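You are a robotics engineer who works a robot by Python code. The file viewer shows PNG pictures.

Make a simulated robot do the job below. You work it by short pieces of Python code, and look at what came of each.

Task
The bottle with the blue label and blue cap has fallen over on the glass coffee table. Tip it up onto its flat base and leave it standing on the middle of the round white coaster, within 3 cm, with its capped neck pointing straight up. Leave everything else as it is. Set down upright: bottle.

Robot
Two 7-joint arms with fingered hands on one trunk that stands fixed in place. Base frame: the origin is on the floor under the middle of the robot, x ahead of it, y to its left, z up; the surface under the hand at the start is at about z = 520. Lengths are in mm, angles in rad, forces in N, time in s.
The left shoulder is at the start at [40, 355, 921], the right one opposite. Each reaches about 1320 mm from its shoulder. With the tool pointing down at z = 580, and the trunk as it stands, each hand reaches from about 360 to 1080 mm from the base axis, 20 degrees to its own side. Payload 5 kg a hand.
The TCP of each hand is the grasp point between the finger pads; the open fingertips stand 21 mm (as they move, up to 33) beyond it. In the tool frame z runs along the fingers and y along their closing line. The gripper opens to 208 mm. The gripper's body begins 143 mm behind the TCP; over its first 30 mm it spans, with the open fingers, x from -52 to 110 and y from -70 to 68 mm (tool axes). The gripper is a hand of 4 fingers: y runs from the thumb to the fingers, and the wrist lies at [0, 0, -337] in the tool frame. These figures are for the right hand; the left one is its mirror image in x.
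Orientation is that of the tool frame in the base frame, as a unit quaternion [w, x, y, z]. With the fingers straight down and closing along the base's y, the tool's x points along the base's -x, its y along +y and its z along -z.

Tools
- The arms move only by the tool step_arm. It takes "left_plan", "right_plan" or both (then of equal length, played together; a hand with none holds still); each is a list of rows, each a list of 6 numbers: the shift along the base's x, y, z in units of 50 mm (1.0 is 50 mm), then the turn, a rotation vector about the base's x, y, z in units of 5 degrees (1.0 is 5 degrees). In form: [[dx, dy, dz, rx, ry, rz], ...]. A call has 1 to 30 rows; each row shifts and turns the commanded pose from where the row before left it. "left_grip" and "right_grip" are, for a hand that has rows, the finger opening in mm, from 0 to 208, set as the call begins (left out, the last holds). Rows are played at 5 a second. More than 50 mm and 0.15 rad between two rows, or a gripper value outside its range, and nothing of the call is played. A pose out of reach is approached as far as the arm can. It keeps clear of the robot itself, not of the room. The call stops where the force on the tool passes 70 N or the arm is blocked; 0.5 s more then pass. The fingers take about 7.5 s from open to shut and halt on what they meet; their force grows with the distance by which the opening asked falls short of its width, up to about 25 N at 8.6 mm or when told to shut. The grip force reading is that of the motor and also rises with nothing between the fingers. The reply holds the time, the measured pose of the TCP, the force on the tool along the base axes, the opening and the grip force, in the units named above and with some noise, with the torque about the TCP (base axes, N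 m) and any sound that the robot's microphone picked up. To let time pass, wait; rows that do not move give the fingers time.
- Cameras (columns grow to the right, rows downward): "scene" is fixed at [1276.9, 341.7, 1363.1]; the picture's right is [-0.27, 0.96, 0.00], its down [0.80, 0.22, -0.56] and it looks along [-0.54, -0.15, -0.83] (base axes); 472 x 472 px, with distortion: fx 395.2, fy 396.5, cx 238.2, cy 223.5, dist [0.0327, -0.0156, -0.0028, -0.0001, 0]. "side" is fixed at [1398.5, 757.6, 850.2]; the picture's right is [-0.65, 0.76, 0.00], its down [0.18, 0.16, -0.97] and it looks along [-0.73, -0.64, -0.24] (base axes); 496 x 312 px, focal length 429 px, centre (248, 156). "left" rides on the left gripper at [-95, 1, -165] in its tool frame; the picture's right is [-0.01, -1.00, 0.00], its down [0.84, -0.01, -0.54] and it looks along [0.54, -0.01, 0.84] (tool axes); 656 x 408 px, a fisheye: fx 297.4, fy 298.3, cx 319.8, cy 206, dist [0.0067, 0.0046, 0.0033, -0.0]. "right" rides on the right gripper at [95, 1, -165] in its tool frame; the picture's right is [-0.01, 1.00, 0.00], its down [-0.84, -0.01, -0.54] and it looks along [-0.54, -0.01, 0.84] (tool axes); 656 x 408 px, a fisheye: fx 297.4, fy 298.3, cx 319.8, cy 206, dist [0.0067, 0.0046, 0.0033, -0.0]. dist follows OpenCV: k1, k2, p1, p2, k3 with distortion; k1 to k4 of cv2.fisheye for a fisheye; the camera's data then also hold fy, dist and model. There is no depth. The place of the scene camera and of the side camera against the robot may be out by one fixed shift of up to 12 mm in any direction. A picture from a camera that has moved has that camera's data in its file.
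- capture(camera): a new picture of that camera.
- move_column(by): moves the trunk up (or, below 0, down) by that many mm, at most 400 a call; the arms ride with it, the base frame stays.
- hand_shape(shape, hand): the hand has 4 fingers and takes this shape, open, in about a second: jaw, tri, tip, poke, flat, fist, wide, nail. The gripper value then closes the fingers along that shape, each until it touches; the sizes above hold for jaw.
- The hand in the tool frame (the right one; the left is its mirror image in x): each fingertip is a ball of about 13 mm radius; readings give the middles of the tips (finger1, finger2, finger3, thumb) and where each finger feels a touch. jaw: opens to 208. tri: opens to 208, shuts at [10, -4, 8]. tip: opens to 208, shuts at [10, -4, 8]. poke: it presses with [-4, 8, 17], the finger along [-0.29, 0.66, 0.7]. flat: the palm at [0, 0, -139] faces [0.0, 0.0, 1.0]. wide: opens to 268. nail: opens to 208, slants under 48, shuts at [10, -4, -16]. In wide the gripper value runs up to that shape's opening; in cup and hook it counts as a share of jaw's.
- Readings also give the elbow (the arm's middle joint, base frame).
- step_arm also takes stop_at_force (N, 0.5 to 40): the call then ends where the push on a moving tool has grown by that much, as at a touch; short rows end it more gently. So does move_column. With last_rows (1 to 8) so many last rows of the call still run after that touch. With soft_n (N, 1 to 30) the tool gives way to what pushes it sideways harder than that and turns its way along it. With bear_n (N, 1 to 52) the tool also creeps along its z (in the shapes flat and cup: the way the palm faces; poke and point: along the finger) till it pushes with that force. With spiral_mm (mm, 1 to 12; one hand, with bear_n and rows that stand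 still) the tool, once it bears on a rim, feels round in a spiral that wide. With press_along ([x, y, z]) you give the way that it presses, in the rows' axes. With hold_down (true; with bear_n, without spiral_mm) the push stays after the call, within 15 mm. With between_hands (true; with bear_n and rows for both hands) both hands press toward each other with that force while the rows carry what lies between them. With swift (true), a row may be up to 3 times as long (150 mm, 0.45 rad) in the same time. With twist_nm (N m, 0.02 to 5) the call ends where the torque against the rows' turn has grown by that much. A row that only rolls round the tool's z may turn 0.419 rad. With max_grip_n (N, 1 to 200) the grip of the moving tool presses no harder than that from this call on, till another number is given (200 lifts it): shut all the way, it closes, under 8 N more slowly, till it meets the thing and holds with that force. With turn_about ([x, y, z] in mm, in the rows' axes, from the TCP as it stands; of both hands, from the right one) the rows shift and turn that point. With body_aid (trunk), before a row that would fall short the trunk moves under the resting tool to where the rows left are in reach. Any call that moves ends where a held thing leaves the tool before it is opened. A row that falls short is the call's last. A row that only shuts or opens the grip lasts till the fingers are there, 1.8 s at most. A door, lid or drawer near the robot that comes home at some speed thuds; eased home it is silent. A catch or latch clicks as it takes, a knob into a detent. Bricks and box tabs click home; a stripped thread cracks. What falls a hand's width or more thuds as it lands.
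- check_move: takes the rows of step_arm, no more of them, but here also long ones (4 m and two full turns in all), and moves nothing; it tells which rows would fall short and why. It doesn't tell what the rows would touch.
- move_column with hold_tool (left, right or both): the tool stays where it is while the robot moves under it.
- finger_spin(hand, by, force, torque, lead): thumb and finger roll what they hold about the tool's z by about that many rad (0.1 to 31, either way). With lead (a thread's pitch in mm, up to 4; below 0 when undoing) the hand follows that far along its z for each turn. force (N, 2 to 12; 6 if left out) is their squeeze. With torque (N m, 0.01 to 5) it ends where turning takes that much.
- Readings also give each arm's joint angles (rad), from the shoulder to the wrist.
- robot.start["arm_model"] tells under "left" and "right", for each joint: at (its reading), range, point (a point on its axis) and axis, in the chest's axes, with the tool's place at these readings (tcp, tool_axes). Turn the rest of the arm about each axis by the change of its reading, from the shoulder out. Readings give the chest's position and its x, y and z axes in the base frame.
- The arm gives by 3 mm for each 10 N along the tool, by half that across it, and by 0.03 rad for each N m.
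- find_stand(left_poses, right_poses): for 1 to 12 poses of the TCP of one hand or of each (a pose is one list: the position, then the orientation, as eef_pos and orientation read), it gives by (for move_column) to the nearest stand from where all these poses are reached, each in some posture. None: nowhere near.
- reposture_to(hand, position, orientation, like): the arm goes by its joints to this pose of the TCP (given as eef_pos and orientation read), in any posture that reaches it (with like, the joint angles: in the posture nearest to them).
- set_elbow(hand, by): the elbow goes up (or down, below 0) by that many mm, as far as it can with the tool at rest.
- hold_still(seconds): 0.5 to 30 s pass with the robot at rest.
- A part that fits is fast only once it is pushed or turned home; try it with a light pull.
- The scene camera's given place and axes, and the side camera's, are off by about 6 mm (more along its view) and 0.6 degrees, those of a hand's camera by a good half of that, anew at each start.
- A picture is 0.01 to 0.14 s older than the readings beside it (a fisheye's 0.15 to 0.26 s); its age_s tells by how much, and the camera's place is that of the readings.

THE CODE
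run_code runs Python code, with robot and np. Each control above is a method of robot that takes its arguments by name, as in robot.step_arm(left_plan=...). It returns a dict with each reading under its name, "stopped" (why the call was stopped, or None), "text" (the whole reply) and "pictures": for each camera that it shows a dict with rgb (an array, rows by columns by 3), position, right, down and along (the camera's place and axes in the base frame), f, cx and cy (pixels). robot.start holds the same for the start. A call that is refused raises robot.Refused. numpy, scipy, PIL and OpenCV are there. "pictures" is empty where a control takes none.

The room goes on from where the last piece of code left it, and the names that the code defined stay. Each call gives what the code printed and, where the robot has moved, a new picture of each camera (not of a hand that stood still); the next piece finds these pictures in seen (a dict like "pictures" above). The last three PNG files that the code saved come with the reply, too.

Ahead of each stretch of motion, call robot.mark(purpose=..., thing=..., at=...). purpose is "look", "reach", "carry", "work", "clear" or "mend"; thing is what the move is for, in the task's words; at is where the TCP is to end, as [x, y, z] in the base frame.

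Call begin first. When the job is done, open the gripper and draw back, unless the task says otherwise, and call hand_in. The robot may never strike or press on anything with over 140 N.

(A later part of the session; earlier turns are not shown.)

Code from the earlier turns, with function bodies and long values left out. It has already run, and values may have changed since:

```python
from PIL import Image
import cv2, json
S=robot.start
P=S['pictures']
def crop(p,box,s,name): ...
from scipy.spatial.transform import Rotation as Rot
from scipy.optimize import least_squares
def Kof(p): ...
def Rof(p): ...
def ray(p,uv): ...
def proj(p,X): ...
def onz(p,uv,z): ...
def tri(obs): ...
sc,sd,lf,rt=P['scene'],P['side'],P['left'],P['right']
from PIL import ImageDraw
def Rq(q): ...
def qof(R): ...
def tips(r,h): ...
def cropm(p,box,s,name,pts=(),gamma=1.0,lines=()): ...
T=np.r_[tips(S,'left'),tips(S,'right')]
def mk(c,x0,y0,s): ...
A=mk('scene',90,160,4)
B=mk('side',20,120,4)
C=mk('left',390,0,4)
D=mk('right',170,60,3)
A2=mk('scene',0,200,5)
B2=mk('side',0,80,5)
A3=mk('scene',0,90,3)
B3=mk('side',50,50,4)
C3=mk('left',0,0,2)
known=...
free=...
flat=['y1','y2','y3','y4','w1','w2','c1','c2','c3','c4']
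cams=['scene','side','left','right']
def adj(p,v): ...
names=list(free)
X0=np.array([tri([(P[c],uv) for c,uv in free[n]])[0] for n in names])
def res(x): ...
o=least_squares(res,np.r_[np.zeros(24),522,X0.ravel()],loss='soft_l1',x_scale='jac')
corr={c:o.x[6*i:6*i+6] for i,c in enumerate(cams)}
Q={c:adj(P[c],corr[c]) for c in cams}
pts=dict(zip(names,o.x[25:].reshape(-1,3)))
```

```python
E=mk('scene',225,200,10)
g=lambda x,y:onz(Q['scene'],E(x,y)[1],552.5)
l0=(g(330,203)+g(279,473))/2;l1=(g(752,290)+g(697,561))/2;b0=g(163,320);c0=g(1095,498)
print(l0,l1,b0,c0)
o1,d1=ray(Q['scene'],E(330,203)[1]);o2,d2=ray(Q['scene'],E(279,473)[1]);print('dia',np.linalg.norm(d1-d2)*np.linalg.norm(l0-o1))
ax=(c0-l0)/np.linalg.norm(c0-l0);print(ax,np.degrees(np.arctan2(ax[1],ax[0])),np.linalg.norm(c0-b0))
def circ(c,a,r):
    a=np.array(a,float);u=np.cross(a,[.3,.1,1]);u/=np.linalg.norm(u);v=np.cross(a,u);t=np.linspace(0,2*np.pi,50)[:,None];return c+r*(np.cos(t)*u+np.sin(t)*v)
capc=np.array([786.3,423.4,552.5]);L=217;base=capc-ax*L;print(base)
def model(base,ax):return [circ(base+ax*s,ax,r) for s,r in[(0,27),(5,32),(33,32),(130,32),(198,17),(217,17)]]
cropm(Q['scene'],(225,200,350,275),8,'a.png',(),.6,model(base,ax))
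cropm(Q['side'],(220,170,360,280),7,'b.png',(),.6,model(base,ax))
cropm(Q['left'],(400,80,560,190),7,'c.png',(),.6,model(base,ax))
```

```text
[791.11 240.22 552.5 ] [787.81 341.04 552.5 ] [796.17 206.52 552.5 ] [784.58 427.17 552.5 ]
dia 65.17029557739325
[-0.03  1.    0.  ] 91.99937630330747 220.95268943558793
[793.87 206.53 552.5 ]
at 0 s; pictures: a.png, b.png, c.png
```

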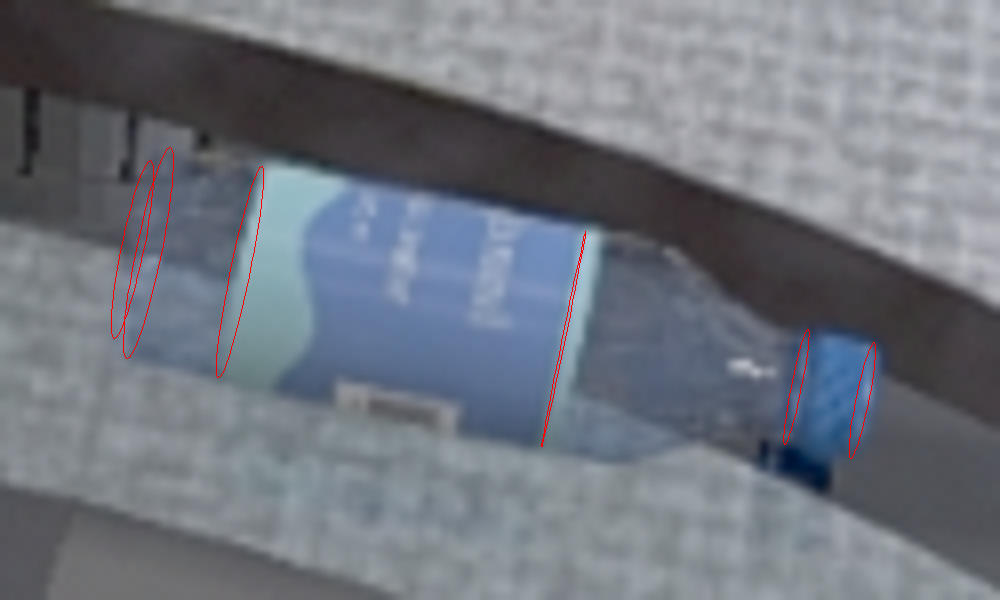

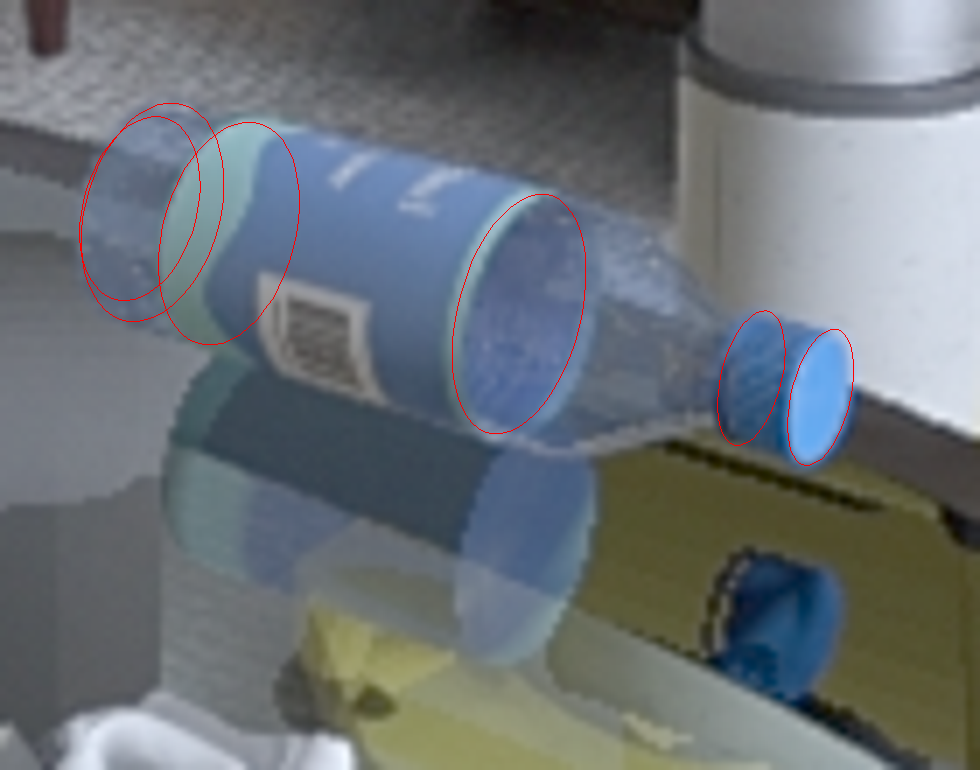

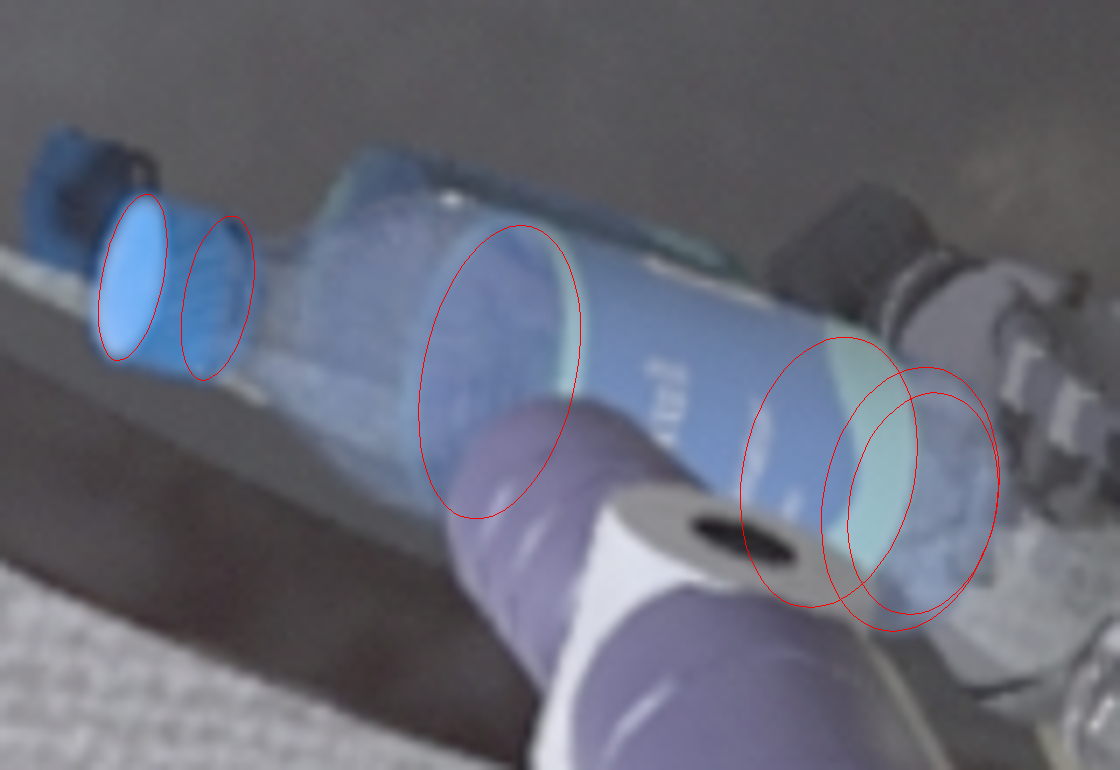

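```python
from scipy.spatial.transform import Slerp
ZT=521.;base=np.array([793.3,208,553.3]);coaster=np.array([1049.,37,522])
def frame(x,z):
    x=np.array(x,float);z=np.array(z,float);return Rot.from_matrix(np.c_[x,np.cross(z,x),z])
up=np.array([0,0,1.])
t=np.radians(8);sg=105
Rg=frame(-ax*np.cos(t)+up*np.sin(t),-up*np.cos(t)-ax*np.sin(t))
pg=base+ax*sg;pg[2]=553
def Rplace(yaw,t=t):
    h=np.array([np.cos(np.radians(yaw)),np.sin(np.radians(yaw)),0]);return frame(-up*np.cos(t)-h*np.sin(t),h*np.cos(t)-up*np.sin(t))
def rows(poses):
    return [list(np.r_[(b[0]-a[0])/50,np.degrees((b[1]*a[1].inv()).as_rotvec())/5]) for a,b in zip(poses[:-1],poses[1:])]
p0=np.array(S['left_eef_pos']);R0=Rq(S['left_orientation'])
AM=S['arm_model']['left']
def fk(q,r=S):
    Cp=np.array(r['chest position']);Ca=np.array(r['chest axes']).T
    R=np.eye(3);tt=np.zeros(3);J=[]
    for i in range(7):
        a=np.array(AM['axis'][i]);p=np.array(AM['point'][i]);J.append((Cp+Ca@(R@p+tt),Ca@R@a))
        Ri=Rot.from_rotvec(a*(q[i]-AM['at'][i])).as_matrix();tt=tt+R@(p-Ri@p);R=R@Ri
    return Cp+Ca@(R@np.array(AM['tcp'])+tt),Rot.from_matrix(Ca@R@np.array(AM['tool_axes']).T),J
lim=np.array(AM['range'])
def ik(q,p,R,r=S):
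    q=np.array(q,float)
    for _ in range(40):
        pp,RR,J=fk(q,r);e=np.r_[(p-pp)/300,(R*RR.inv()).as_rotvec()]
        if np.linalg.norm(e)<1e-4:break
        M=np.array([np.r_[np.cross(a,pp-o)/300,a] for o,a in J]).T
        q=np.clip(q+M.T@np.linalg.solve(M@M.T+1e-3*np.eye(6),e),lim[:,0],lim[:,1])
    return q,np.linalg.norm(e),J
def seg(a,b,n):
    s=Slerp([0,1],Rot.concatenate([a[1],b[1]]));return [(a[0]+(b[0]-a[0])*u,s(u)) for u in np.linspace(0,1,n+1)[1:]]
print(fk(AM['at'])[0],fk(AM['at'])[2][3][0])
for yaw in(-45,-60):
    Rp=Rplace(yaw);pp=coaster+up*sg
    W=[(p0,R0),(pg+up*100,Rg),(pg,Rg),(pg+up*150,Rg),(pp+[-60,130,100],Rp),(pp+up*50,Rp),(pp,Rp),(pp-Rp.apply([0,0,130])+up*20,Rp)]
    print(yaw,robot.check_move(left_plan=rows(W))['text'])
    q=AM['at']
    for a,b in zip(W[:-1],W[1:]):
        for i,(p,R) in enumerate(seg(a,b,12)):
            q,e,J=ik(q,p,R)
            if i%6==5:print(p,q,round(e,3),'elbow',J[3][0],'wrist',J[5][0])
```

```text
[767.16 560.8  771.58] [376.72 738.5  912.22]
-45 every row is in reach
left fingertips at the last pose, as now bent (base frame): [[1050.0, 202.0, 692.0], [1044.0, 208.0, 635.0], [878.0, 43.0, 635.0], [884.0, 37.0, 692.0]]
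[778.22 437.32 712.  ] [ 1.48  0.8  -1.05  1.51 -1.65  1.94  0.  ] 0.0 elbow [416.15 696.85 874.9 ] wrist [ 785.98  460.64 1048.26]
[789.64 312.94 653.  ] [ 1.39  0.68 -1.04  1.55 -1.69  1.82  0.85] 0.0 elbow [448.06 648.41 832.55] wrist [787.98 359.85 986.87]
[789.64 312.94 603.  ] [ 1.33  0.69 -1.06  1.56 -1.73  1.76  0.84] 0.0 elbow [439.85 652.   810.08] wrist [787.98 359.85 936.87]
[789.64 312.94 553.  ] [ 1.28  0.69 -1.08  1.56 -1.77  1.7   0.82] 0.0 elbow [432.03 653.57 788.63] wrist [787.98 359.85 886.87]
[789.64 312.94 628.  ] [ 1.36  0.68 -1.05  1.56 -1.71  1.79  0.84] 0.0 elbow [443.92 650.45 821.15] wrist [787.98 359.85 961.87]
[789.64 312.94 703.  ] [ 1.45  0.66 -1.02  1.54 -1.66  1.88  0.86] 0.0 elbow [456.46 642.81 856.18] wrist [ 787.98  359.85 1036.87]
[889.32 239.97 715.  ] [ 1.4   0.78 -1.2   1.95 -2.33  1.31  0.17] 0.0 elbow [418.64 686.73 837.3 ] wrist [647.14 288.09 944.58]
[989. 167. 727.] [ 1.43  0.84 -1.55  1.62 -2.65  0.01 -0.64] 0.0 elbow [399.79 708.35 842.81] wrist [752.91 403.09 773.9 ]
[1019.  102.  702.] [ 1.37  0.7  -1.49  1.52 -2.68  0.04 -0.67] 0.0 elbow [437.97 654.28 809.47] wrist [782.91 338.09 748.9 ]
[1049.   37.  677.] [ 1.33  0.56 -1.46  1.38 -2.71  0.05 -0.69] 0.0 elbow [470.29 592.06 783.03] wrist [812.91 273.09 723.9 ]
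[1049.   37.  652.] [ 1.29  0.54 -1.43  1.36 -2.73  0.04 -0.7 ] 0.0 elbow [466.67 586.89 764.36] wrist [812.9  273.09 698.91]
[1049.   37.  627.] [ 1.24  0.53 -1.41  1.34 -2.75  0.02 -0.72] 0.0 elbow [462.84 581.02 746.5 ] wrist [812.89 273.09 673.91]
[1003.49   82.51  646.05] [ 1.22  0.67 -1.38  1.51 -2.75  0.06 -0.72] 0.0 elbow [427.27 640.41 751.1 ] wrist [767.39 318.6  692.95]
[957.97 128.03 665.09] [ 1.2   0.8  -1.36  1.67 -2.75  0.09 -0.71] 0.0 elbow [387.43 693.15 762.14] wrist [721.88 364.11 712.  ]
-60 every row is in reach
left fingertips at the last pose, as now bent (base frame): [[1093.0, 196.0, 692.0], [1089.0, 203.0, 635.0], [886.0, 87.0, 635.0], [890.0, 80.0, 692.0]]
[778.22 437.32 712.  ] [ 1.48  0.8  -1.05  1.51 -1.65  1.94  0.  ] 0.0 elbow [416.15 696.85 874.9 ] wrist [ 785.98  460.64 1048.26]
[789.64 312.94 653.  ] [ 1.39  0.68 -1.04  1.55 -1.69  1.82  0.85] 0.0 elbow [448.06 648.41 832.55] wrist [787.98 359.85 986.87]
[789.64 312.94 603.  ] [ 1.33  0.69 -1.06  1.56 -1.73  1.76  0.84] 0.0 elbow [439.85 652.   810.08] wrist [787.98 359.85 936.87]
[789.64 312.94 553.  ] [ 1.28  0.69 -1.08  1.56 -1.77  1.7   0.82] 0.0 elbow [432.03 653.57 788.63] wrist [787.98 359.85 886.87]
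[789.64 312.94 628.  ] [ 1.36  0.68 -1.05  1.56 -1.71  1.79  0.84] 0.0 elbow [443.92 650.45 821.15] wrist [787.98 359.85 961.87]
[789.64 312.94 703.  ] [ 1.45  0.66 -1.02  1.54 -1.66  1.88  0.86] 0.0 elbow [456.46 642.81 856.18] wrist [ 787.98  359.85 1036.87]
[889.32 239.97 715.  ] [ 1.32  0.84 -1.12  1.95 -2.25  1.14  0.02] 0.0 elbow [390.05 711.59 817.66] wrist [650.79 335.69 933.2 ]
[989. 167. 727.] [ 1.1   0.7  -0.95  1.38 -0.93  0.59 -2.67] 0.0 elbow [399.2  659.82 725.27] wrist [822.   456.12 773.96]
[1019.  102.  702.] [ 1.12  0.57 -0.99  1.28 -0.96  0.56 -2.69] 0.0 elbow [433.19 605.56 713.92] wrist [852.02 391.12 748.95]
[1049.   37.  677.] [ 1.13  0.44 -1.    1.14 -0.97  0.55 -2.74] 0.0 elbow [462.78 541.77 704.98] wrist [882.02 326.12 723.95]
[1049.   37.  652.] [ 1.1   0.42 -0.98  1.11 -0.96  0.56 -2.8 ] 0.0 elbow [458.64 534.29 691.07] wrist [881.99 326.12 698.95]
[1049.   37.  627.] [ 1.07  0.4  -0.96  1.08 -0.95  0.57 -2.85] 0.0 elbow [454.59 525.94 677.77] wrist [881.99 326.12 673.95]
[1016.82   92.74  646.05] [ 1.05  0.53 -0.95  1.24 -0.95  0.57 -2.79] 0.0 elbow [425.63 588.13 681.91] wrist [849.84 381.87 693.  ]
[984.63 148.49 665.09] [ 1.02  0.66 -0.93  1.36 -0.93  0.58 -2.76] 0.0 elbow [392.89 641.84 689.93] wrist [817.65 437.61 712.04]
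at 0 s; pictures: scene, side
```

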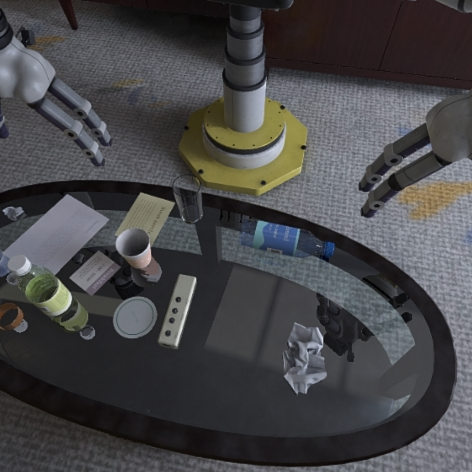

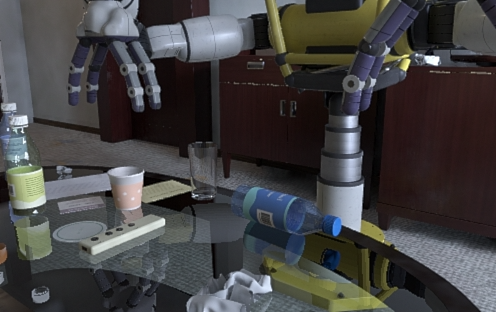

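```python
t=np.radians(10);sg=106
Rg=frame(-ax*np.cos(t)+up*np.sin(t),-up*np.cos(t)-ax*np.sin(t))
pg=base+ax*sg;pg[2]=557
def ease(n):
    u=np.linspace(0,1,n+1);return u*u*(3-2*u)
def bez(C,u):
    C=[np.array(c,float) for c in C]
    while len(C)>1:C=[a*(1-u)+b*u for a,b in zip(C[:-1],C[1:])]
    return C[0]
def path(C,Ra,Rb,n):
    s=Slerp([0,1],Rot.concatenate([Ra,Rb]));return [(bez(C,u),s(u)) for u in ease(n)]
def show(r):
    print('\n'.join(l for l in r['text'].split('\n') if not l.startswith('right')))
pre=pg-Rg.apply([0,0,75])
W=path([p0,pg-Rg.apply([0,0,180]),pre],R0,Rg,18)
robot.mark(purpose='reach',thing='bottle with the blue label and blue cap',at=list(map(float,pre)))
r=robot.step_arm(left_plan=rows(W),left_grip=100);cmd=W[-1];show(r);print(pre,qof(Rg))
```

```text
time: 4.0
left_eef_pos: [789.9, 327.4, 630.3]
left_orientation: [0.06, 0.717, -0.691, 0.064]
left_ft_force: [-0.3, -0.4, 0.9]
left_ft_torque: [0.01, 0.0, -0.02]
left_finger_gap: 99.6
left_grasp_force: 0.0
left_shape: jaw
left_fingertips: [[-29.2, 62.1, 9.2], [29.2, 61.9, 8.7], [28.9, -62.0, 9.5], [-29.4, -63.1, 8.3]]
left_joint angles: [1.574, 0.778, -1.375, 1.566, -1.508, 1.58, 0.82]
left_elbow: [428.6, 688.6, 898.2]
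left joints allow a turn about the tool's z of: [3.665, -2.094]
trunk travel left (down, up): [-300.0, 321.0]
chest position: [19.9, -0.8, 923.2]
chest axes: [[0.9968, 0.0, -0.0797], [0.0, 1.0, 0.0], [0.0797, 0.0, 0.9968]]
[789.15 326.95 630.86] [np.float64(0.0605438074652462), np.float64(0.7165987287275182), np.float64(-0.6920188859360767), np.float64(0.0626942650607465)]
at 4 s; pictures: scene, left, side
```

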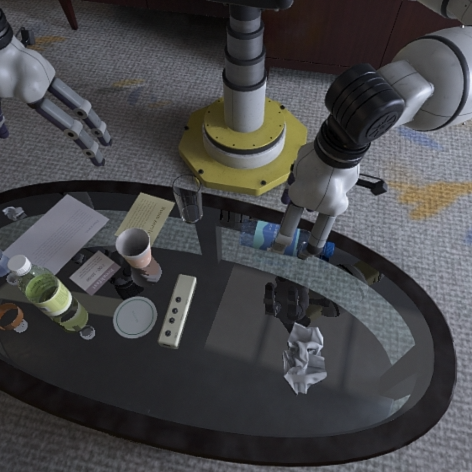

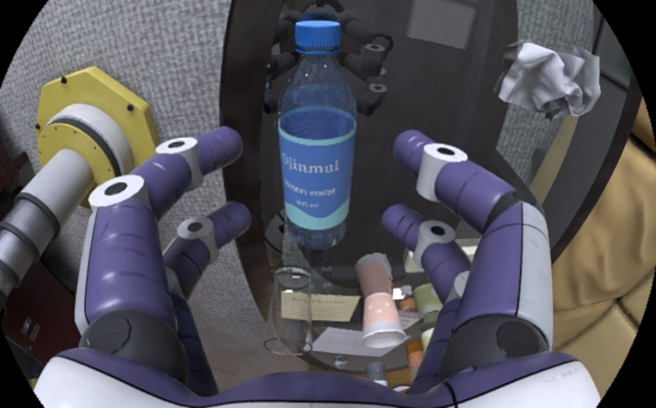

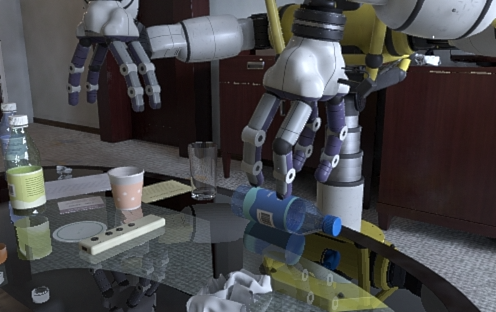

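```python
vL=np.r_[R0.inv().apply(corr['left'][:3]),R0.inv().apply(corr['left'][3:])]
def cal(seen,r):
    R=Rq(r['left_orientation']);o={c:adj(seen[c],corr[c]) for c in('scene','side')}
    if 'left' in seen:o['left']=adj(seen['left'],np.r_[R.apply(vL[:3]),R.apply(vL[3:])])
    return o
def model(base,ax):return [circ(base+ax*s,ax,r) for s,r in[(0,27),(5,32),(32,32.5),(132,32.5),(198,17),(216,17)]]
r1=r;seen1=dict(seen);Q1=cal(seen,r)
cropm(Q1['left'],(180,0,460,280),4,'a.png',tips(r,'left'),.7,model(base,ax))
cropm(Q1['side'],(210,30,390,260),5,'b.png',tips(r,'left'),.7)
for uv in[(262,150),(264,200),(268,100),(222,150)]:print(onz(Q1['left'],uv,521))
```

```text
[731.36 286.58 521.  ]
[729.1  216.52 521.  ]
[739.89 343.16 521.  ]
[687.38 285.77 521.  ]
at 4 s; pictures: a.png, b.png
```

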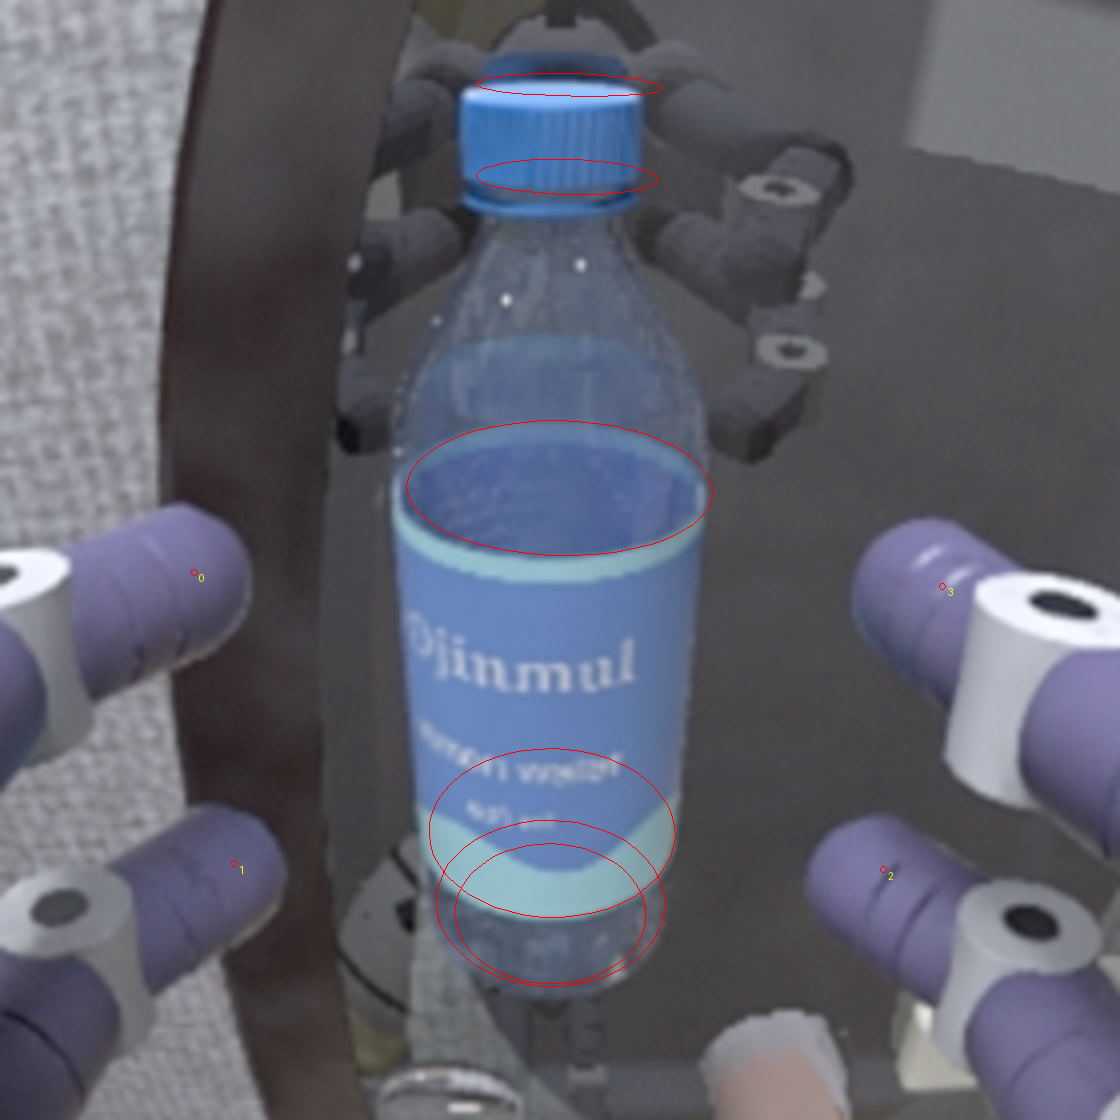

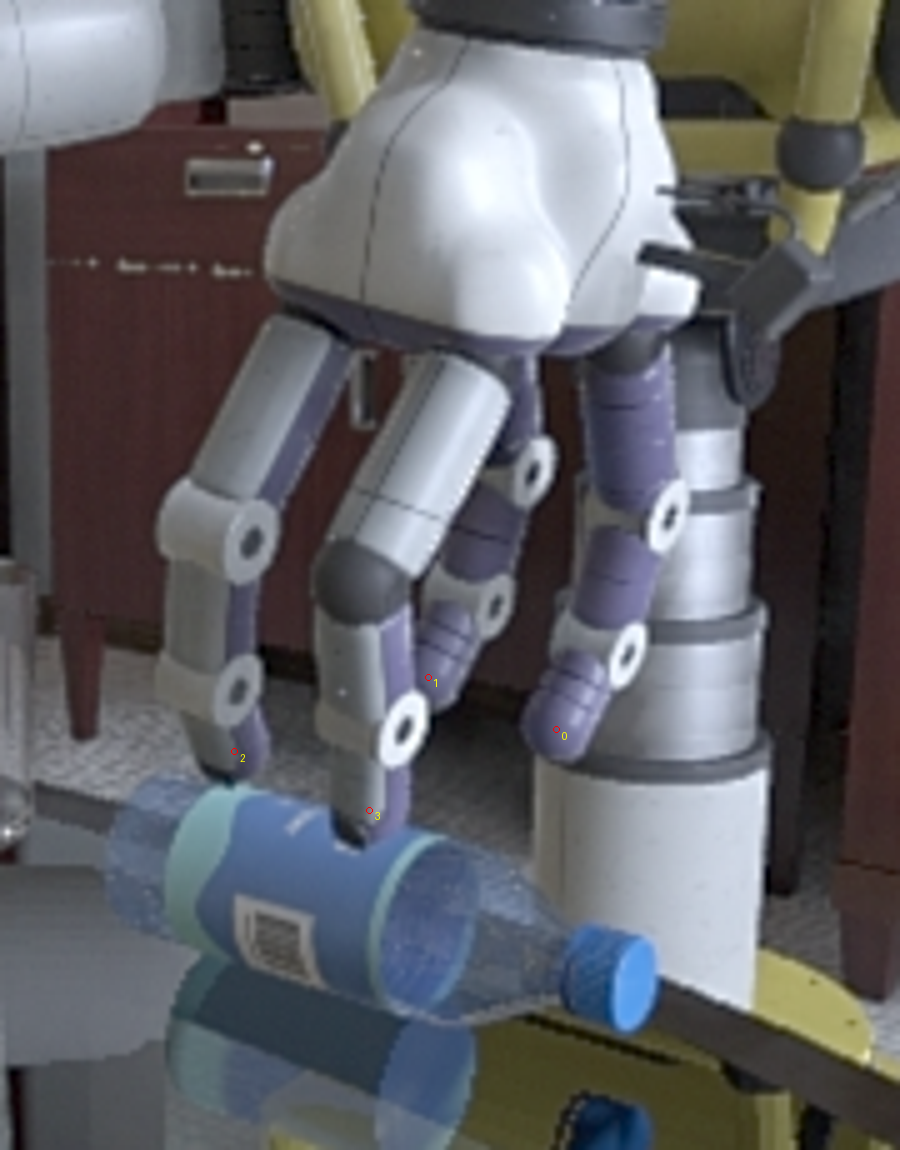

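```python
Rc=Rq(r['left_orientation']);pc=np.array(r['left_eef_pos'])
def tooly(uv,x):
    o,d=ray(Q1['left'],uv);o=Rc.inv().apply(o-pc);d=Rc.inv().apply(d);return o+d*(x-o[0])/d[0]
F=mk('side',210,30,5)
for a,b in[((118,188),(669,514)),((177,146),(627,655)),((445,152),(403,730)),((437,230),(238,690)),((194,228),(495,604))]:
    X,e=tri([(Q1['left'],a),(Q1['side'],F(*b)[1])]);print(Rc.inv().apply(X-pc),e)
# cup rim radius
for uv in[A(102,335),A(242,328),A(178,273),A(165,392)]:print(np.linalg.norm(onz(Q['scene'],uv[1],597.7)-pts['cup']))
for uv in[(283,352),(326,372),(295,323),(300,393)]:print('wad',onz(Q['scene'],uv,545))
print(tri([(Q['scene'],(294.5,322.5)),(Q['side'],(243,269))]))
```

```text
[-42.41  89.43 -76.23] [0.16 0.16]
[-39.6   85.06 -20.21] [0.47 0.47]
[-39.84 -69.21 -26.18] [0.06 0.06]
[ 18.85 -79.83 -21.05] [0.37 0.37]
[ 19.48  85.55 -21.08] [0.25 0.25]
38.573143156096634
38.128652244895726
37.89563259293192
38.0403201523389
wad [1042.76  363.83  545.  ]
wad [1057.28  452.77  545.  ]
wad [977.62 375.32 545.  ]
wad [1108.75  411.17  545.  ]
(array([972.26, 374.38, 531.42]), array([0.47, 0.47]))
at 4 s; pictures: none, as the robot has not moved
```

```python
ax=np.array([np.cos(np.radians(92.7)),np.sin(np.radians(92.7)),0]);base=np.array([793.2,207,553.5])
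def spheres(gap=90):
    d=(100-gap)/2;o=[]
    for sx in(-29,29):
        for sy in(-1,1):
            ch=np.array([[sx,50*sy,-145],[sx,(90-d*.5)*sy,-76],[sx,(84-d)*sy,-21],[sx,(63-d)*sy,9]])
            for a,b in zip(ch[:-1],ch[1:]):o+=[np.r_[a+(b-a)*u,17] for u in np.linspace(0,1,8)]
    o+=[np.r_[0,y,-170,56] for y in(-20,0,20)]+[np.r_[0,0,z,55] for z in range(-340,-190,20)]
    return np.array(o)
obst={'cup':(914.7,-8.9,38.5,598),'green':(1066.3,-134.9,34,720),'glass':(761.3,65.8,35,640),'wad':(1045,405,65,575),'remote':(1010,119,90,540)}
def clear(p,R,gap=90):
    s=spheres(gap);X=p+R.apply(s[:,:3]);o={}
    for k,(x,y,rr,zt) in obst.items():
        o[k]=int((np.hypot(np.maximum(np.hypot(X[:,0]-x,X[:,1]-y)-rr,0),np.maximum(X[:,2]-zt,0))-s[:,3]).min())
    return o
sg=110
for td in(5,8):
  t=np.radians(td);Rg=frame(-ax*np.cos(t)+up*np.sin(t),-up*np.cos(t)-ax*np.sin(t));pg=base+ax*sg-Rg.apply([0,0,8.5])
  for yaw in(-45,-55,-65,-75,-85):
    Rp=Rplace(yaw,t);pp=coaster+up*sg-Rp.apply([0,0,8.5])
    W=[cmd,(pg,Rg),(pg+up*100,Rg),(pp+up*60,Rp),(pp,Rp),(pp-Rp.apply([0,0,130])+up*40,Rp)]
    print(td,yaw,clear(pp,Rp),clear(pp-Rp.apply([0,0,30])+up*5,Rp),robot.check_move(left_plan=rows(W))['text'].split('\n')[:-1])
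    q=r1['left_joint angles']
    for a,b in zip(W[:-2],W[1:-1]):
        for i,(p,R) in enumerate(seg(a,b,25)):q,e,J=ik(q,p,R)
    print('   ',q,round(e,3),'elbow',J[3][0],'wrist',J[5][0])
```

```text
5 -45 {'cup': -5, 'green': 89, 'glass': 78, 'wad': 144, 'remote': 46} {'cup': 1, 'green': 117, 'glass': 73, 'wad': 139, 'remote': 53} ['every row is in reach']
    [ 1.17  0.54 -1.32  1.35 -2.86 -0.01 -0.68] 0.0 elbow [449.03 584.16 719.83] wrist [805.51 280.49 662.11]
5 -55 {'cup': 2, 'green': 99, 'glass': 108, 'wad': 110, 'remote': 46} {'cup': 10, 'green': 128, 'glass': 98, 'wad': 110, 'remote': 53} ['every row is in reach']
    [ 1.33  0.53 -1.56  1.19 -2.86 -0.31 -0.53] 0.0 elbow [476.01 579.41 779.85] wrist [851.49 319.07 662.11]
5 -65 {'cup': 9, 'green': 109, 'glass': 120, 'wad': 67, 'remote': 47} {'cup': 24, 'green': 138, 'glass': 112, 'wad': 70, 'remote': 53} ['every row is in reach']
    [ 1.43  0.45 -1.73  0.97 -2.86 -0.63 -0.43] 0.0 elbow [501.05 544.7  811.85] wrist [903.46 349.09 662.11]
5 -75 {'cup': 20, 'green': 119, 'glass': 131, 'wad': 36, 'remote': 46} {'cup': 38, 'green': 148, 'glass': 131, 'wad': 40, 'remote': 53} ['every row is in reach']
    [ 1.53  0.27 -2.15  0.62 -2.53 -1.04 -0.45] 0.0 elbow [533.83 458.98 844.17] wrist [959.85 369.62 662.12]
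5 -85 {'cup': 30, 'green': 127, 'glass': 147, 'wad': 28, 'remote': 46} {'cup': 49, 'green': 156, 'glass': 151, 'wad': 33, 'remote': 53} ['left hand would fall short: row 3, 4, 5 (row 3: joint 7 at its end (1 is at the shoulder); short by 15.0 mm and 0.122 rad; the last pose is in reach with the trunk moved by -50.0 mm; with body_aid the robot looks for a place from which the rows are in reach)']
    [ 1.35  0.03 -0.15  0.08 -1.48  1.48 -3.  ] 0.205 elbow [495.95 382.57 693.5 ] wrist [967.19 373.54 671.79]
8 -45 {'cup': -2, 'green': 88, 'glass': 79, 'wad': 148, 'remote': 46} {'cup': 4, 'green': 116, 'glass': 75, 'wad': 144, 'remote': 55} ['every row is in reach']
    [ 1.25  0.55 -1.41  1.36 -2.86  0.02 -0.6 ] 0.0 elbow [459.44 590.3  750.61] wrist [806.96 279.04 680.09]
8 -55 {'cup': 3, 'green': 97, 'glass': 109, 'wad': 118, 'remote': 46} {'cup': 12, 'green': 126, 'glass': 97, 'wad': 116, 'remote': 55} ['every row is in reach']
    [ 1.4   0.53 -1.64  1.21 -2.86 -0.28 -0.47] 0.0 elbow [482.53 581.59 805.89] wrist [852.67 317.4  680.09]
8 -65 {'cup': 10, 'green': 107, 'glass': 119, 'wad': 79, 'remote': 47} {'cup': 26, 'green': 137, 'glass': 111, 'wad': 83, 'remote': 55} ['every row is in reach']
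    [ 1.58  0.42 -2.03  0.99 -2.54 -0.65 -0.55] 0.0 elbow [515.89 533.28 872.77] wrist [904.33 347.23 680.09]
8 -75 {'cup': 21, 'green': 117, 'glass': 131, 'wad': 52, 'remote': 46} {'cup': 39, 'green': 147, 'glass': 131, 'wad': 57, 'remote': 55} ['every row is in reach']
    [ 1.1   0.13 -0.35  0.65 -1.38  1.21 -3.  ] 0.021 elbow [490.09 405.62 685.99] wrist [960.35 367.62 680.15]
8 -85 {'cup': 31, 'green': 126, 'glass': 147, 'wad': 44, 'remote': 46} {'cup': 50, 'green': 154, 'glass': 152, 'wad': 49, 'remote': 55} ['left hand would fall short: row 3, 4, 5 (row 3: joint 7 at its end (1 is at the shoulder); short by 12.0 mm and 0.087 rad; the last pose is in reach with the trunk moved by -50.0 mm; with body_aid the robot looks for a place from which the rows are in reach)']
    [ 1.23  0.05 -0.2   0.37 -1.49  1.46 -3.  ] 0.296 elbow [462.85 400.94 639.23] wrist [929.61 363.86 697.39]
at 4 s; pictures: scene, side
```

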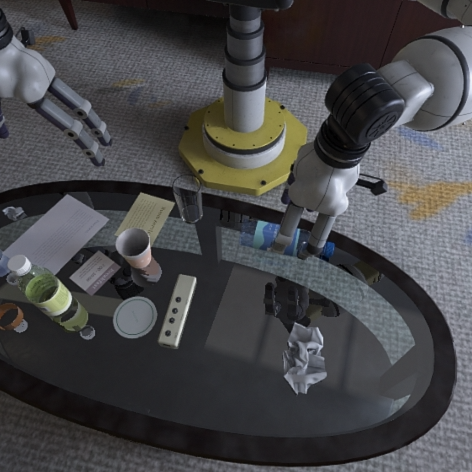

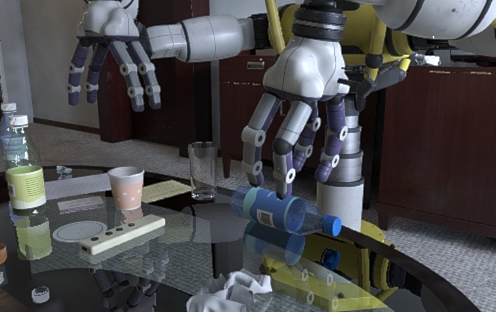

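```python
sg=110;t=np.radians(7)
Rg=frame(-ax*np.cos(t)+up*np.sin(t),-up*np.cos(t)-ax*np.sin(t));pg=base+ax*sg-Rg.apply([0,0,7.5])
W=path([cmd[0],pg],cmd[1],Rg,7)
robot.mark(purpose='reach',thing='bottle with the blue label and blue cap',at=list(map(float,pg)))
r=robot.step_arm(left_plan=rows(W),left_grip=88);cmd=W[-1];show(r);print(pg)
if r['stopped'] is None and np.linalg.norm(r['left_ft_force'])<4:
    r=robot.step_arm(left_plan=[[0]*6]*2,left_grip=50,max_grip_n=15);show(r)
```

```text
time: 5.7
left_eef_pos: [789.7, 317.5, 560.5]
left_orientation: [0.04, 0.723, -0.688, 0.046]
left_ft_force: [0.3, -0.3, 0.4]
left_ft_torque: [0.04, 0.02, -0.04]
left_finger_gap: 88.6
left_grasp_force: 0.0
left_shape: jaw
left_fingertips: [[-29.4, 55.4, 7.7], [28.8, 56.2, 7.6], [29.2, -57.0, 8.1], [-29.8, -56.9, 7.2]]
left_joint angles: [1.515, 0.747, -1.421, 1.573, -1.595, 1.531, 0.866]
left_elbow: [434.6, 674.5, 873.4]
left joints allow a turn about the tool's z of: [3.84, -2.094]
trunk travel left (down, up): [-300.0, 321.0]
chest position: [19.9, -0.8, 923.2]
chest axes: [[0.9968, 0.0, -0.0797], [0.0, 1.0, 0.0], [0.0797, 0.0, 0.9968]]
[787.98 317.79 560.94]
time: 6.9
left_eef_pos: [789.5, 317.7, 560.6]
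left_orientation: [0.041, 0.723, -0.688, 0.047]
left_ft_force: [0.5, -0.7, 0.4]
left_mean force: [-0.04, -0.1, -0.05]
left_ft_torque: [-0.02, 0.01, -0.03]
left_finger_gap: 59.6
left_grasp_force: 15.0
left_shape: jaw
left_fingertips: [[-28.9, 40.7, 8.3], [29.2, 40.1, 6.8], [28.5, -40.4, 6.8], [-28.6, -40.8, 7.1]]
left_touch: [[-29.2, 31.5, 7.7], [28.4, 31.0, 8.0], [29.4, -31.3, 7.1], [-29.2, -30.8, 7.3]]
left_joint angles: [1.515, 0.749, -1.421, 1.573, -1.593, 1.529, 0.864]
left_elbow: [434.6, 674.5, 873.4]
left joints allow a turn about the tool's z of: [3.84, -2.094]
trunk travel left (down, up): [-300.0, 321.0]
chest position: [19.9, -0.8, 923.2]
chest axes: [[0.9968, 0.0, -0.0797], [0.0, 1.0, 0.0], [0.0797, 0.0, 0.9968]]
at 7 s; pictures: scene, left, side
```

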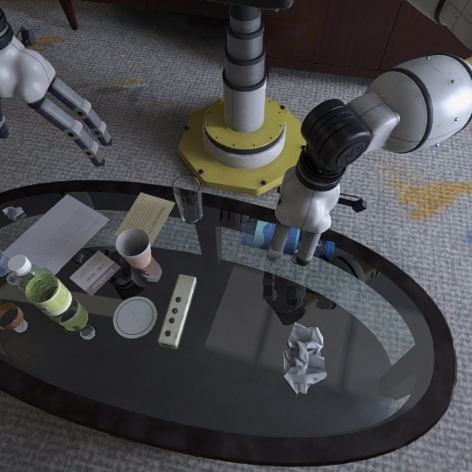

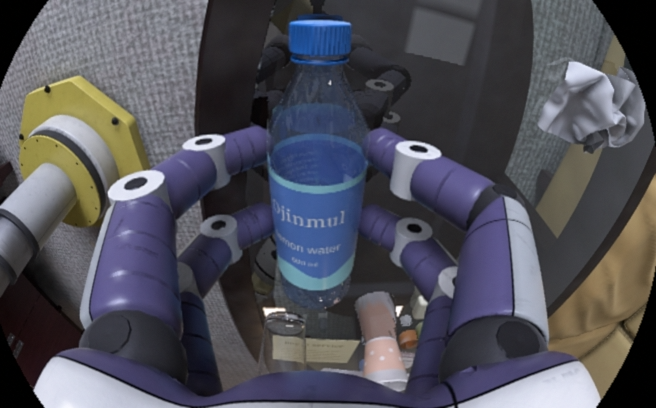

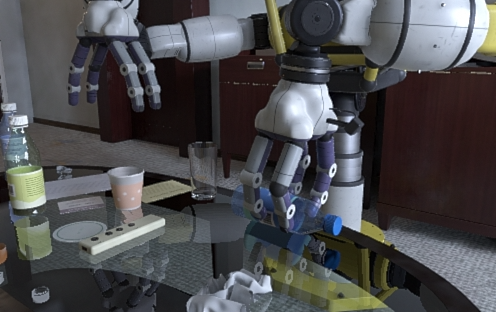

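```python
r2=r;Q2=cal(seen,r);Rc=Rq(r['left_orientation']);pc=np.array(r['left_eef_pos'])
bT=Rc.inv().apply(base-pc);aT=Rc.inv().apply(ax);print(bT,aT)
cropm(Q2['left'],(180,0,460,330),3.5,'a.png',tips(r,'left'),.7,model(base,ax))
def bclear(p,R):
    X=np.vstack([circ(p+R.apply(bT+aT*s),R.apply(aT),33) for s in range(0,220,20)]);o={'table':int(X[:,2].min()-ZT)}
    for k,(x,y,rr,zt) in obst.items():o[k]=int(np.hypot(np.maximum(np.hypot(X[:,0]-x,X[:,1]-y)-rr,0),np.maximum(X[:,2]-zt,0)).min())
    return o
Rp=Rplace(-67,t);pp=coaster-Rp.apply(bT);hov=pp+up*45;print(pp,Rp.apply(aT))
def carry(n=36):
    s=Slerp([0,1],Rot.concatenate([cmd[1],Rp]));W=[]
    C=[cmd[0],cmd[0]+up*190,[930,200,780],hov+up*90,hov]
    for v in np.linspace(0,1,n+1):
        u=.5*v+.5*v*v*(3-2*v);w=np.clip((v-.08)/.86,0,1);W.append((bez(C,u),s(w*w*(3-2*w))))
    return W
WC=carry();rw=np.array(rows(WC));print(np.linalg.norm(rw[:,:3],axis=1).max()*50,np.radians(np.linalg.norm(rw[:,3:],axis=1).max()*5))
q=r['left_joint angles']
for i,(p,R) in enumerate(WC):
    q,e,J=ik(q,p,R)
    if i%2==0:print(i,p,q,round(e,3),min(clear(p,R,62).values()),bclear(p,R))
print(robot.check_move(left_plan=rows(WC[::2]+[(pp,Rp)]))['text'])
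```

```text
[109.     1.87  20.81] [-0.99 -0.   -0.12]
[1044.4    43.05  632.73] [-0.  0.  1.]
19.772603813031726 0.14004263921758825
0 [787.98 317.79 560.94] [ 1.51  0.75 -1.42  1.57 -1.59  1.53  0.86] 0.0 113 {'table': 0, 'cup': 197, 'green': 386, 'glass': 104, 'wad': 164, 'remote': 116}
2 [788.84 317.07 584.46] [ 1.54  0.75 -1.41  1.57 -1.57  1.56  0.86] 0.0 119 {'table': 23, 'cup': 196, 'green': 385, 'glass': 104, 'wad': 163, 'remote': 119}
4 [792.22 314.18 611.27] [ 1.57  0.74 -1.4   1.56 -1.56  1.59  0.86] 0.0 126 {'table': 49, 'cup': 192, 'green': 381, 'glass': 101, 'wad': 161, 'remote': 124}
6 [799.16 308.12 639.24] [ 1.6   0.73 -1.39  1.58 -1.58  1.59  0.83] 0.0 137 {'table': 76, 'cup': 186, 'green': 373, 'glass': 97, 'wad': 157, 'remote': 133}
8 [810.33 298.11 666.42] [ 1.63  0.73 -1.39  1.62 -1.62  1.58  0.77] 0.0 147 {'table': 100, 'cup': 179, 'green': 362, 'glass': 91, 'wad': 151, 'remote': 142}
10 [825.96 283.69 691.27] [ 1.65  0.73 -1.38  1.68 -1.69  1.53  0.69] 0.0 150 {'table': 120, 'cup': 171, 'green': 348, 'glass': 84, 'wad': 148, 'remote': 150}
12 [845.77 264.83 712.6 ] [ 1.66  0.74 -1.39  1.74 -1.79  1.46  0.58] 0.0 146 {'table': 134, 'cup': 160, 'green': 330, 'glass': 79, 'wad': 151, 'remote': 154}
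14 [869.05 241.94 729.64] [ 1.66  0.75 -1.39  1.79 -1.9   1.35  0.46] 0.0 143 {'table': 140, 'cup': 146, 'green': 309, 'glass': 78, 'wad': 162, 'remote': 150}
16 [894.7  215.85 742.01] [ 1.64  0.76 -1.4   1.84 -2.03  1.2   0.31] 0.0 145 {'table': 141, 'cup': 129, 'green': 286, 'glass': 81, 'wad': 183, 'remote': 140}
18 [921.37 187.76 749.59] [ 1.6   0.78 -1.42  1.85 -2.15  1.01  0.14] 0.0 152 {'table': 136, 'cup': 108, 'green': 260, 'glass': 86, 'wad': 209, 'remote': 125}
20 [947.64 159.12 752.53] [ 1.56  0.78 -1.44  1.82 -2.23  0.78 -0.06] 0.0 146 {'table': 128, 'cup': 88, 'green': 231, 'glass': 93, 'wad': 230, 'remote': 110}
22 [972.17 131.45 751.19] [ 1.53  0.77 -1.48  1.74 -2.25  0.53 -0.29] 0.0 145 {'table': 119, 'cup': 72, 'green': 202, 'glass': 107, 'wad': 243, 'remote': 100}
24 [993.81 106.23 746.04] [ 1.59  0.74 -1.63  1.62 -2.1   0.23 -0.6 ] 0.0 130 {'table': 109, 'cup': 62, 'green': 174, 'glass': 129, 'wad': 248, 'remote': 90}
26 [1011.72   84.66  737.7 ] [ 1.88  0.6  -2.16  1.48 -1.87 -0.24 -0.74] 0.0 115 {'table': 100, 'cup': 54, 'green': 150, 'glass': 156, 'wad': 251, 'remote': 81}
28 [1025.48   67.59  726.92] [ 1.88  0.5  -2.28  1.32 -2.04 -0.48 -0.65] 0.0 100 {'table': 90, 'cup': 51, 'green': 131, 'glass': 182, 'wad': 256, 'remote': 71}
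30 [1035.08   55.36  714.53] [ 1.83  0.43 -2.32  1.17 -2.13 -0.64 -0.64] 0.0 85 {'table': 80, 'cup': 58, 'green': 118, 'glass': 202, 'wad': 261, 'remote': 61}
32 [1040.91   47.73  701.49] [ 1.79  0.38 -2.34  1.06 -2.19 -0.74 -0.64] 0.0 70 {'table': 69, 'cup': 66, 'green': 110, 'glass': 215, 'wad': 266, 'remote': 50}
34 [1043.7    44.01  688.85] [ 1.76  0.36 -2.34  1.01 -2.2  -0.78 -0.64] 0.0 58 {'table': 57, 'cup': 70, 'green': 106, 'glass': 220, 'wad': 269, 'remote': 38}
36 [1044.4    43.05  677.73] [ 1.75  0.35 -2.34  0.99 -2.2  -0.78 -0.65] 0.0 49 {'table': 45, 'cup': 70, 'green': 105, 'glass': 220, 'wad': 270, 'remote': 26}
every row is in reach
left fingertips at the last pose, as now bent (base frame): [[1087.0, 48.0, 660.0], [1084.0, 56.0, 603.0], [1009.0, 24.0, 603.0], [1012.0, 17.0, 660.0]]
at 7 s; pictures: scene, side, a.png
```

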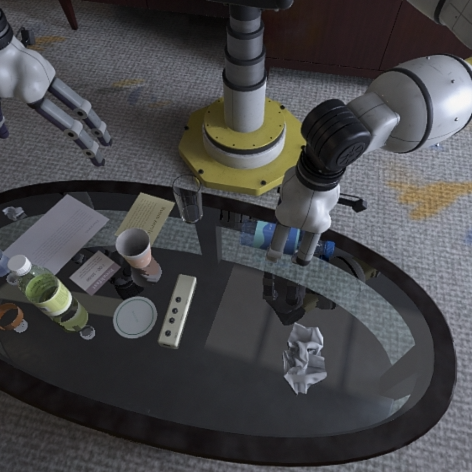

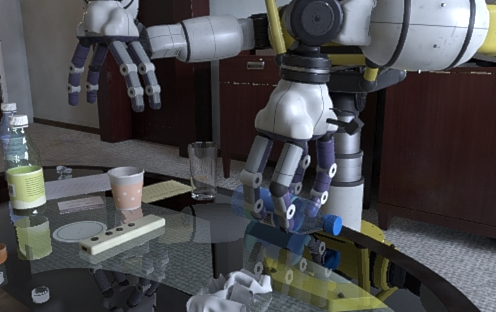

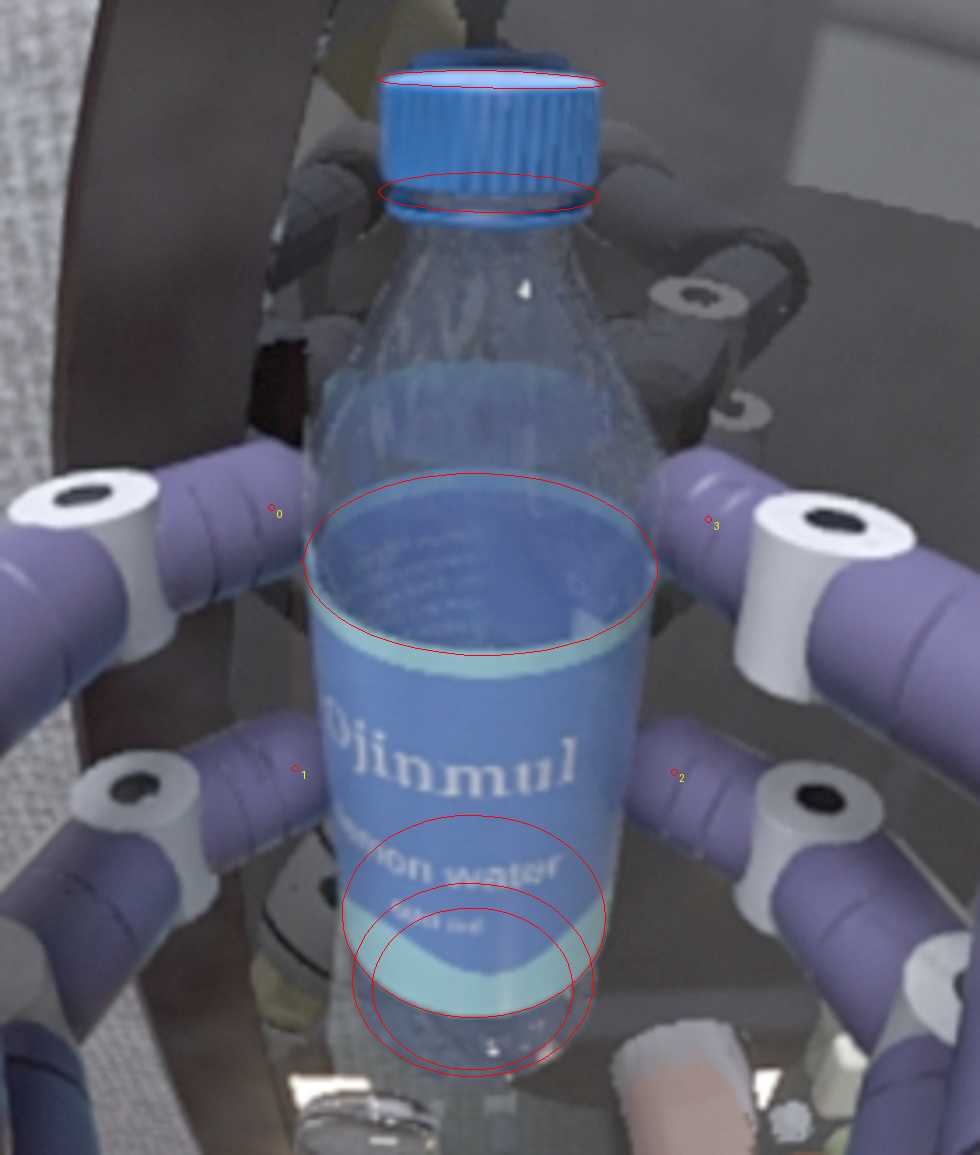

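```python
robot.mark(purpose='carry',thing='bottle with the blue label and blue cap',at=list(map(float,pp)))
r=robot.step_arm(left_plan=rows(WC[:8]));cmd=WC[7];show(r)
def inhand(r,name='a.png'):
    Qx=cal(r['pictures'],r) if len(r['pictures'])>=3 else cal({c:robot.capture(camera=c)['pictures'][c] for c in('scene','side','left')},r)
    Rc=Rq(r['left_orientation']);pc=np.array(r['left_eef_pos'])
    cropm(Qx['left'],(180,0,460,330),3,name,tips(r,'left'),.7,model(pc+Rc.apply(bT),Rc.apply(aT)));return Qx
Q3=inhand(r)
```

```text
time: 8.8
left_eef_pos: [804.1, 303.1, 652.2]
left_orientation: [-0.004, -0.685, 0.725, -0.068]
left_ft_force: [-0.1, -0.1, -1.3]
left_ft_torque: [-0.05, 0.0, -0.01]
left_finger_gap: 59.6
left_grasp_force: 14.8
left_shape: jaw
left_fingertips: [[-28.9, 40.7, 8.3], [29.2, 40.1, 6.8], [28.5, -40.4, 6.8], [-28.7, -42.0, 8.0]]
left_touch: [[-28.9, 30.5, 8.3], [29.3, 31.8, 7.8], [28.7, -31.0, 7.6], [-29.6, -31.4, 7.7]]
left_joint angles: [1.621, 0.73, -1.398, 1.599, -1.59, 1.587, 0.81]
left_elbow: [441.9, 666.6, 916.3]
left joints allow a turn about the tool's z of: [3.665, -2.094]
trunk travel left (down, up): [-300.0, 321.0]
chest position: [20.1, 0.6, 922.2]
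chest axes: [[0.9968, 0.0, -0.0801], [0.0, 1.0, -0.0001], [0.0801, 0.0001, 0.9968]]
at 9 s; pictures: scene, left, side, a.png
```

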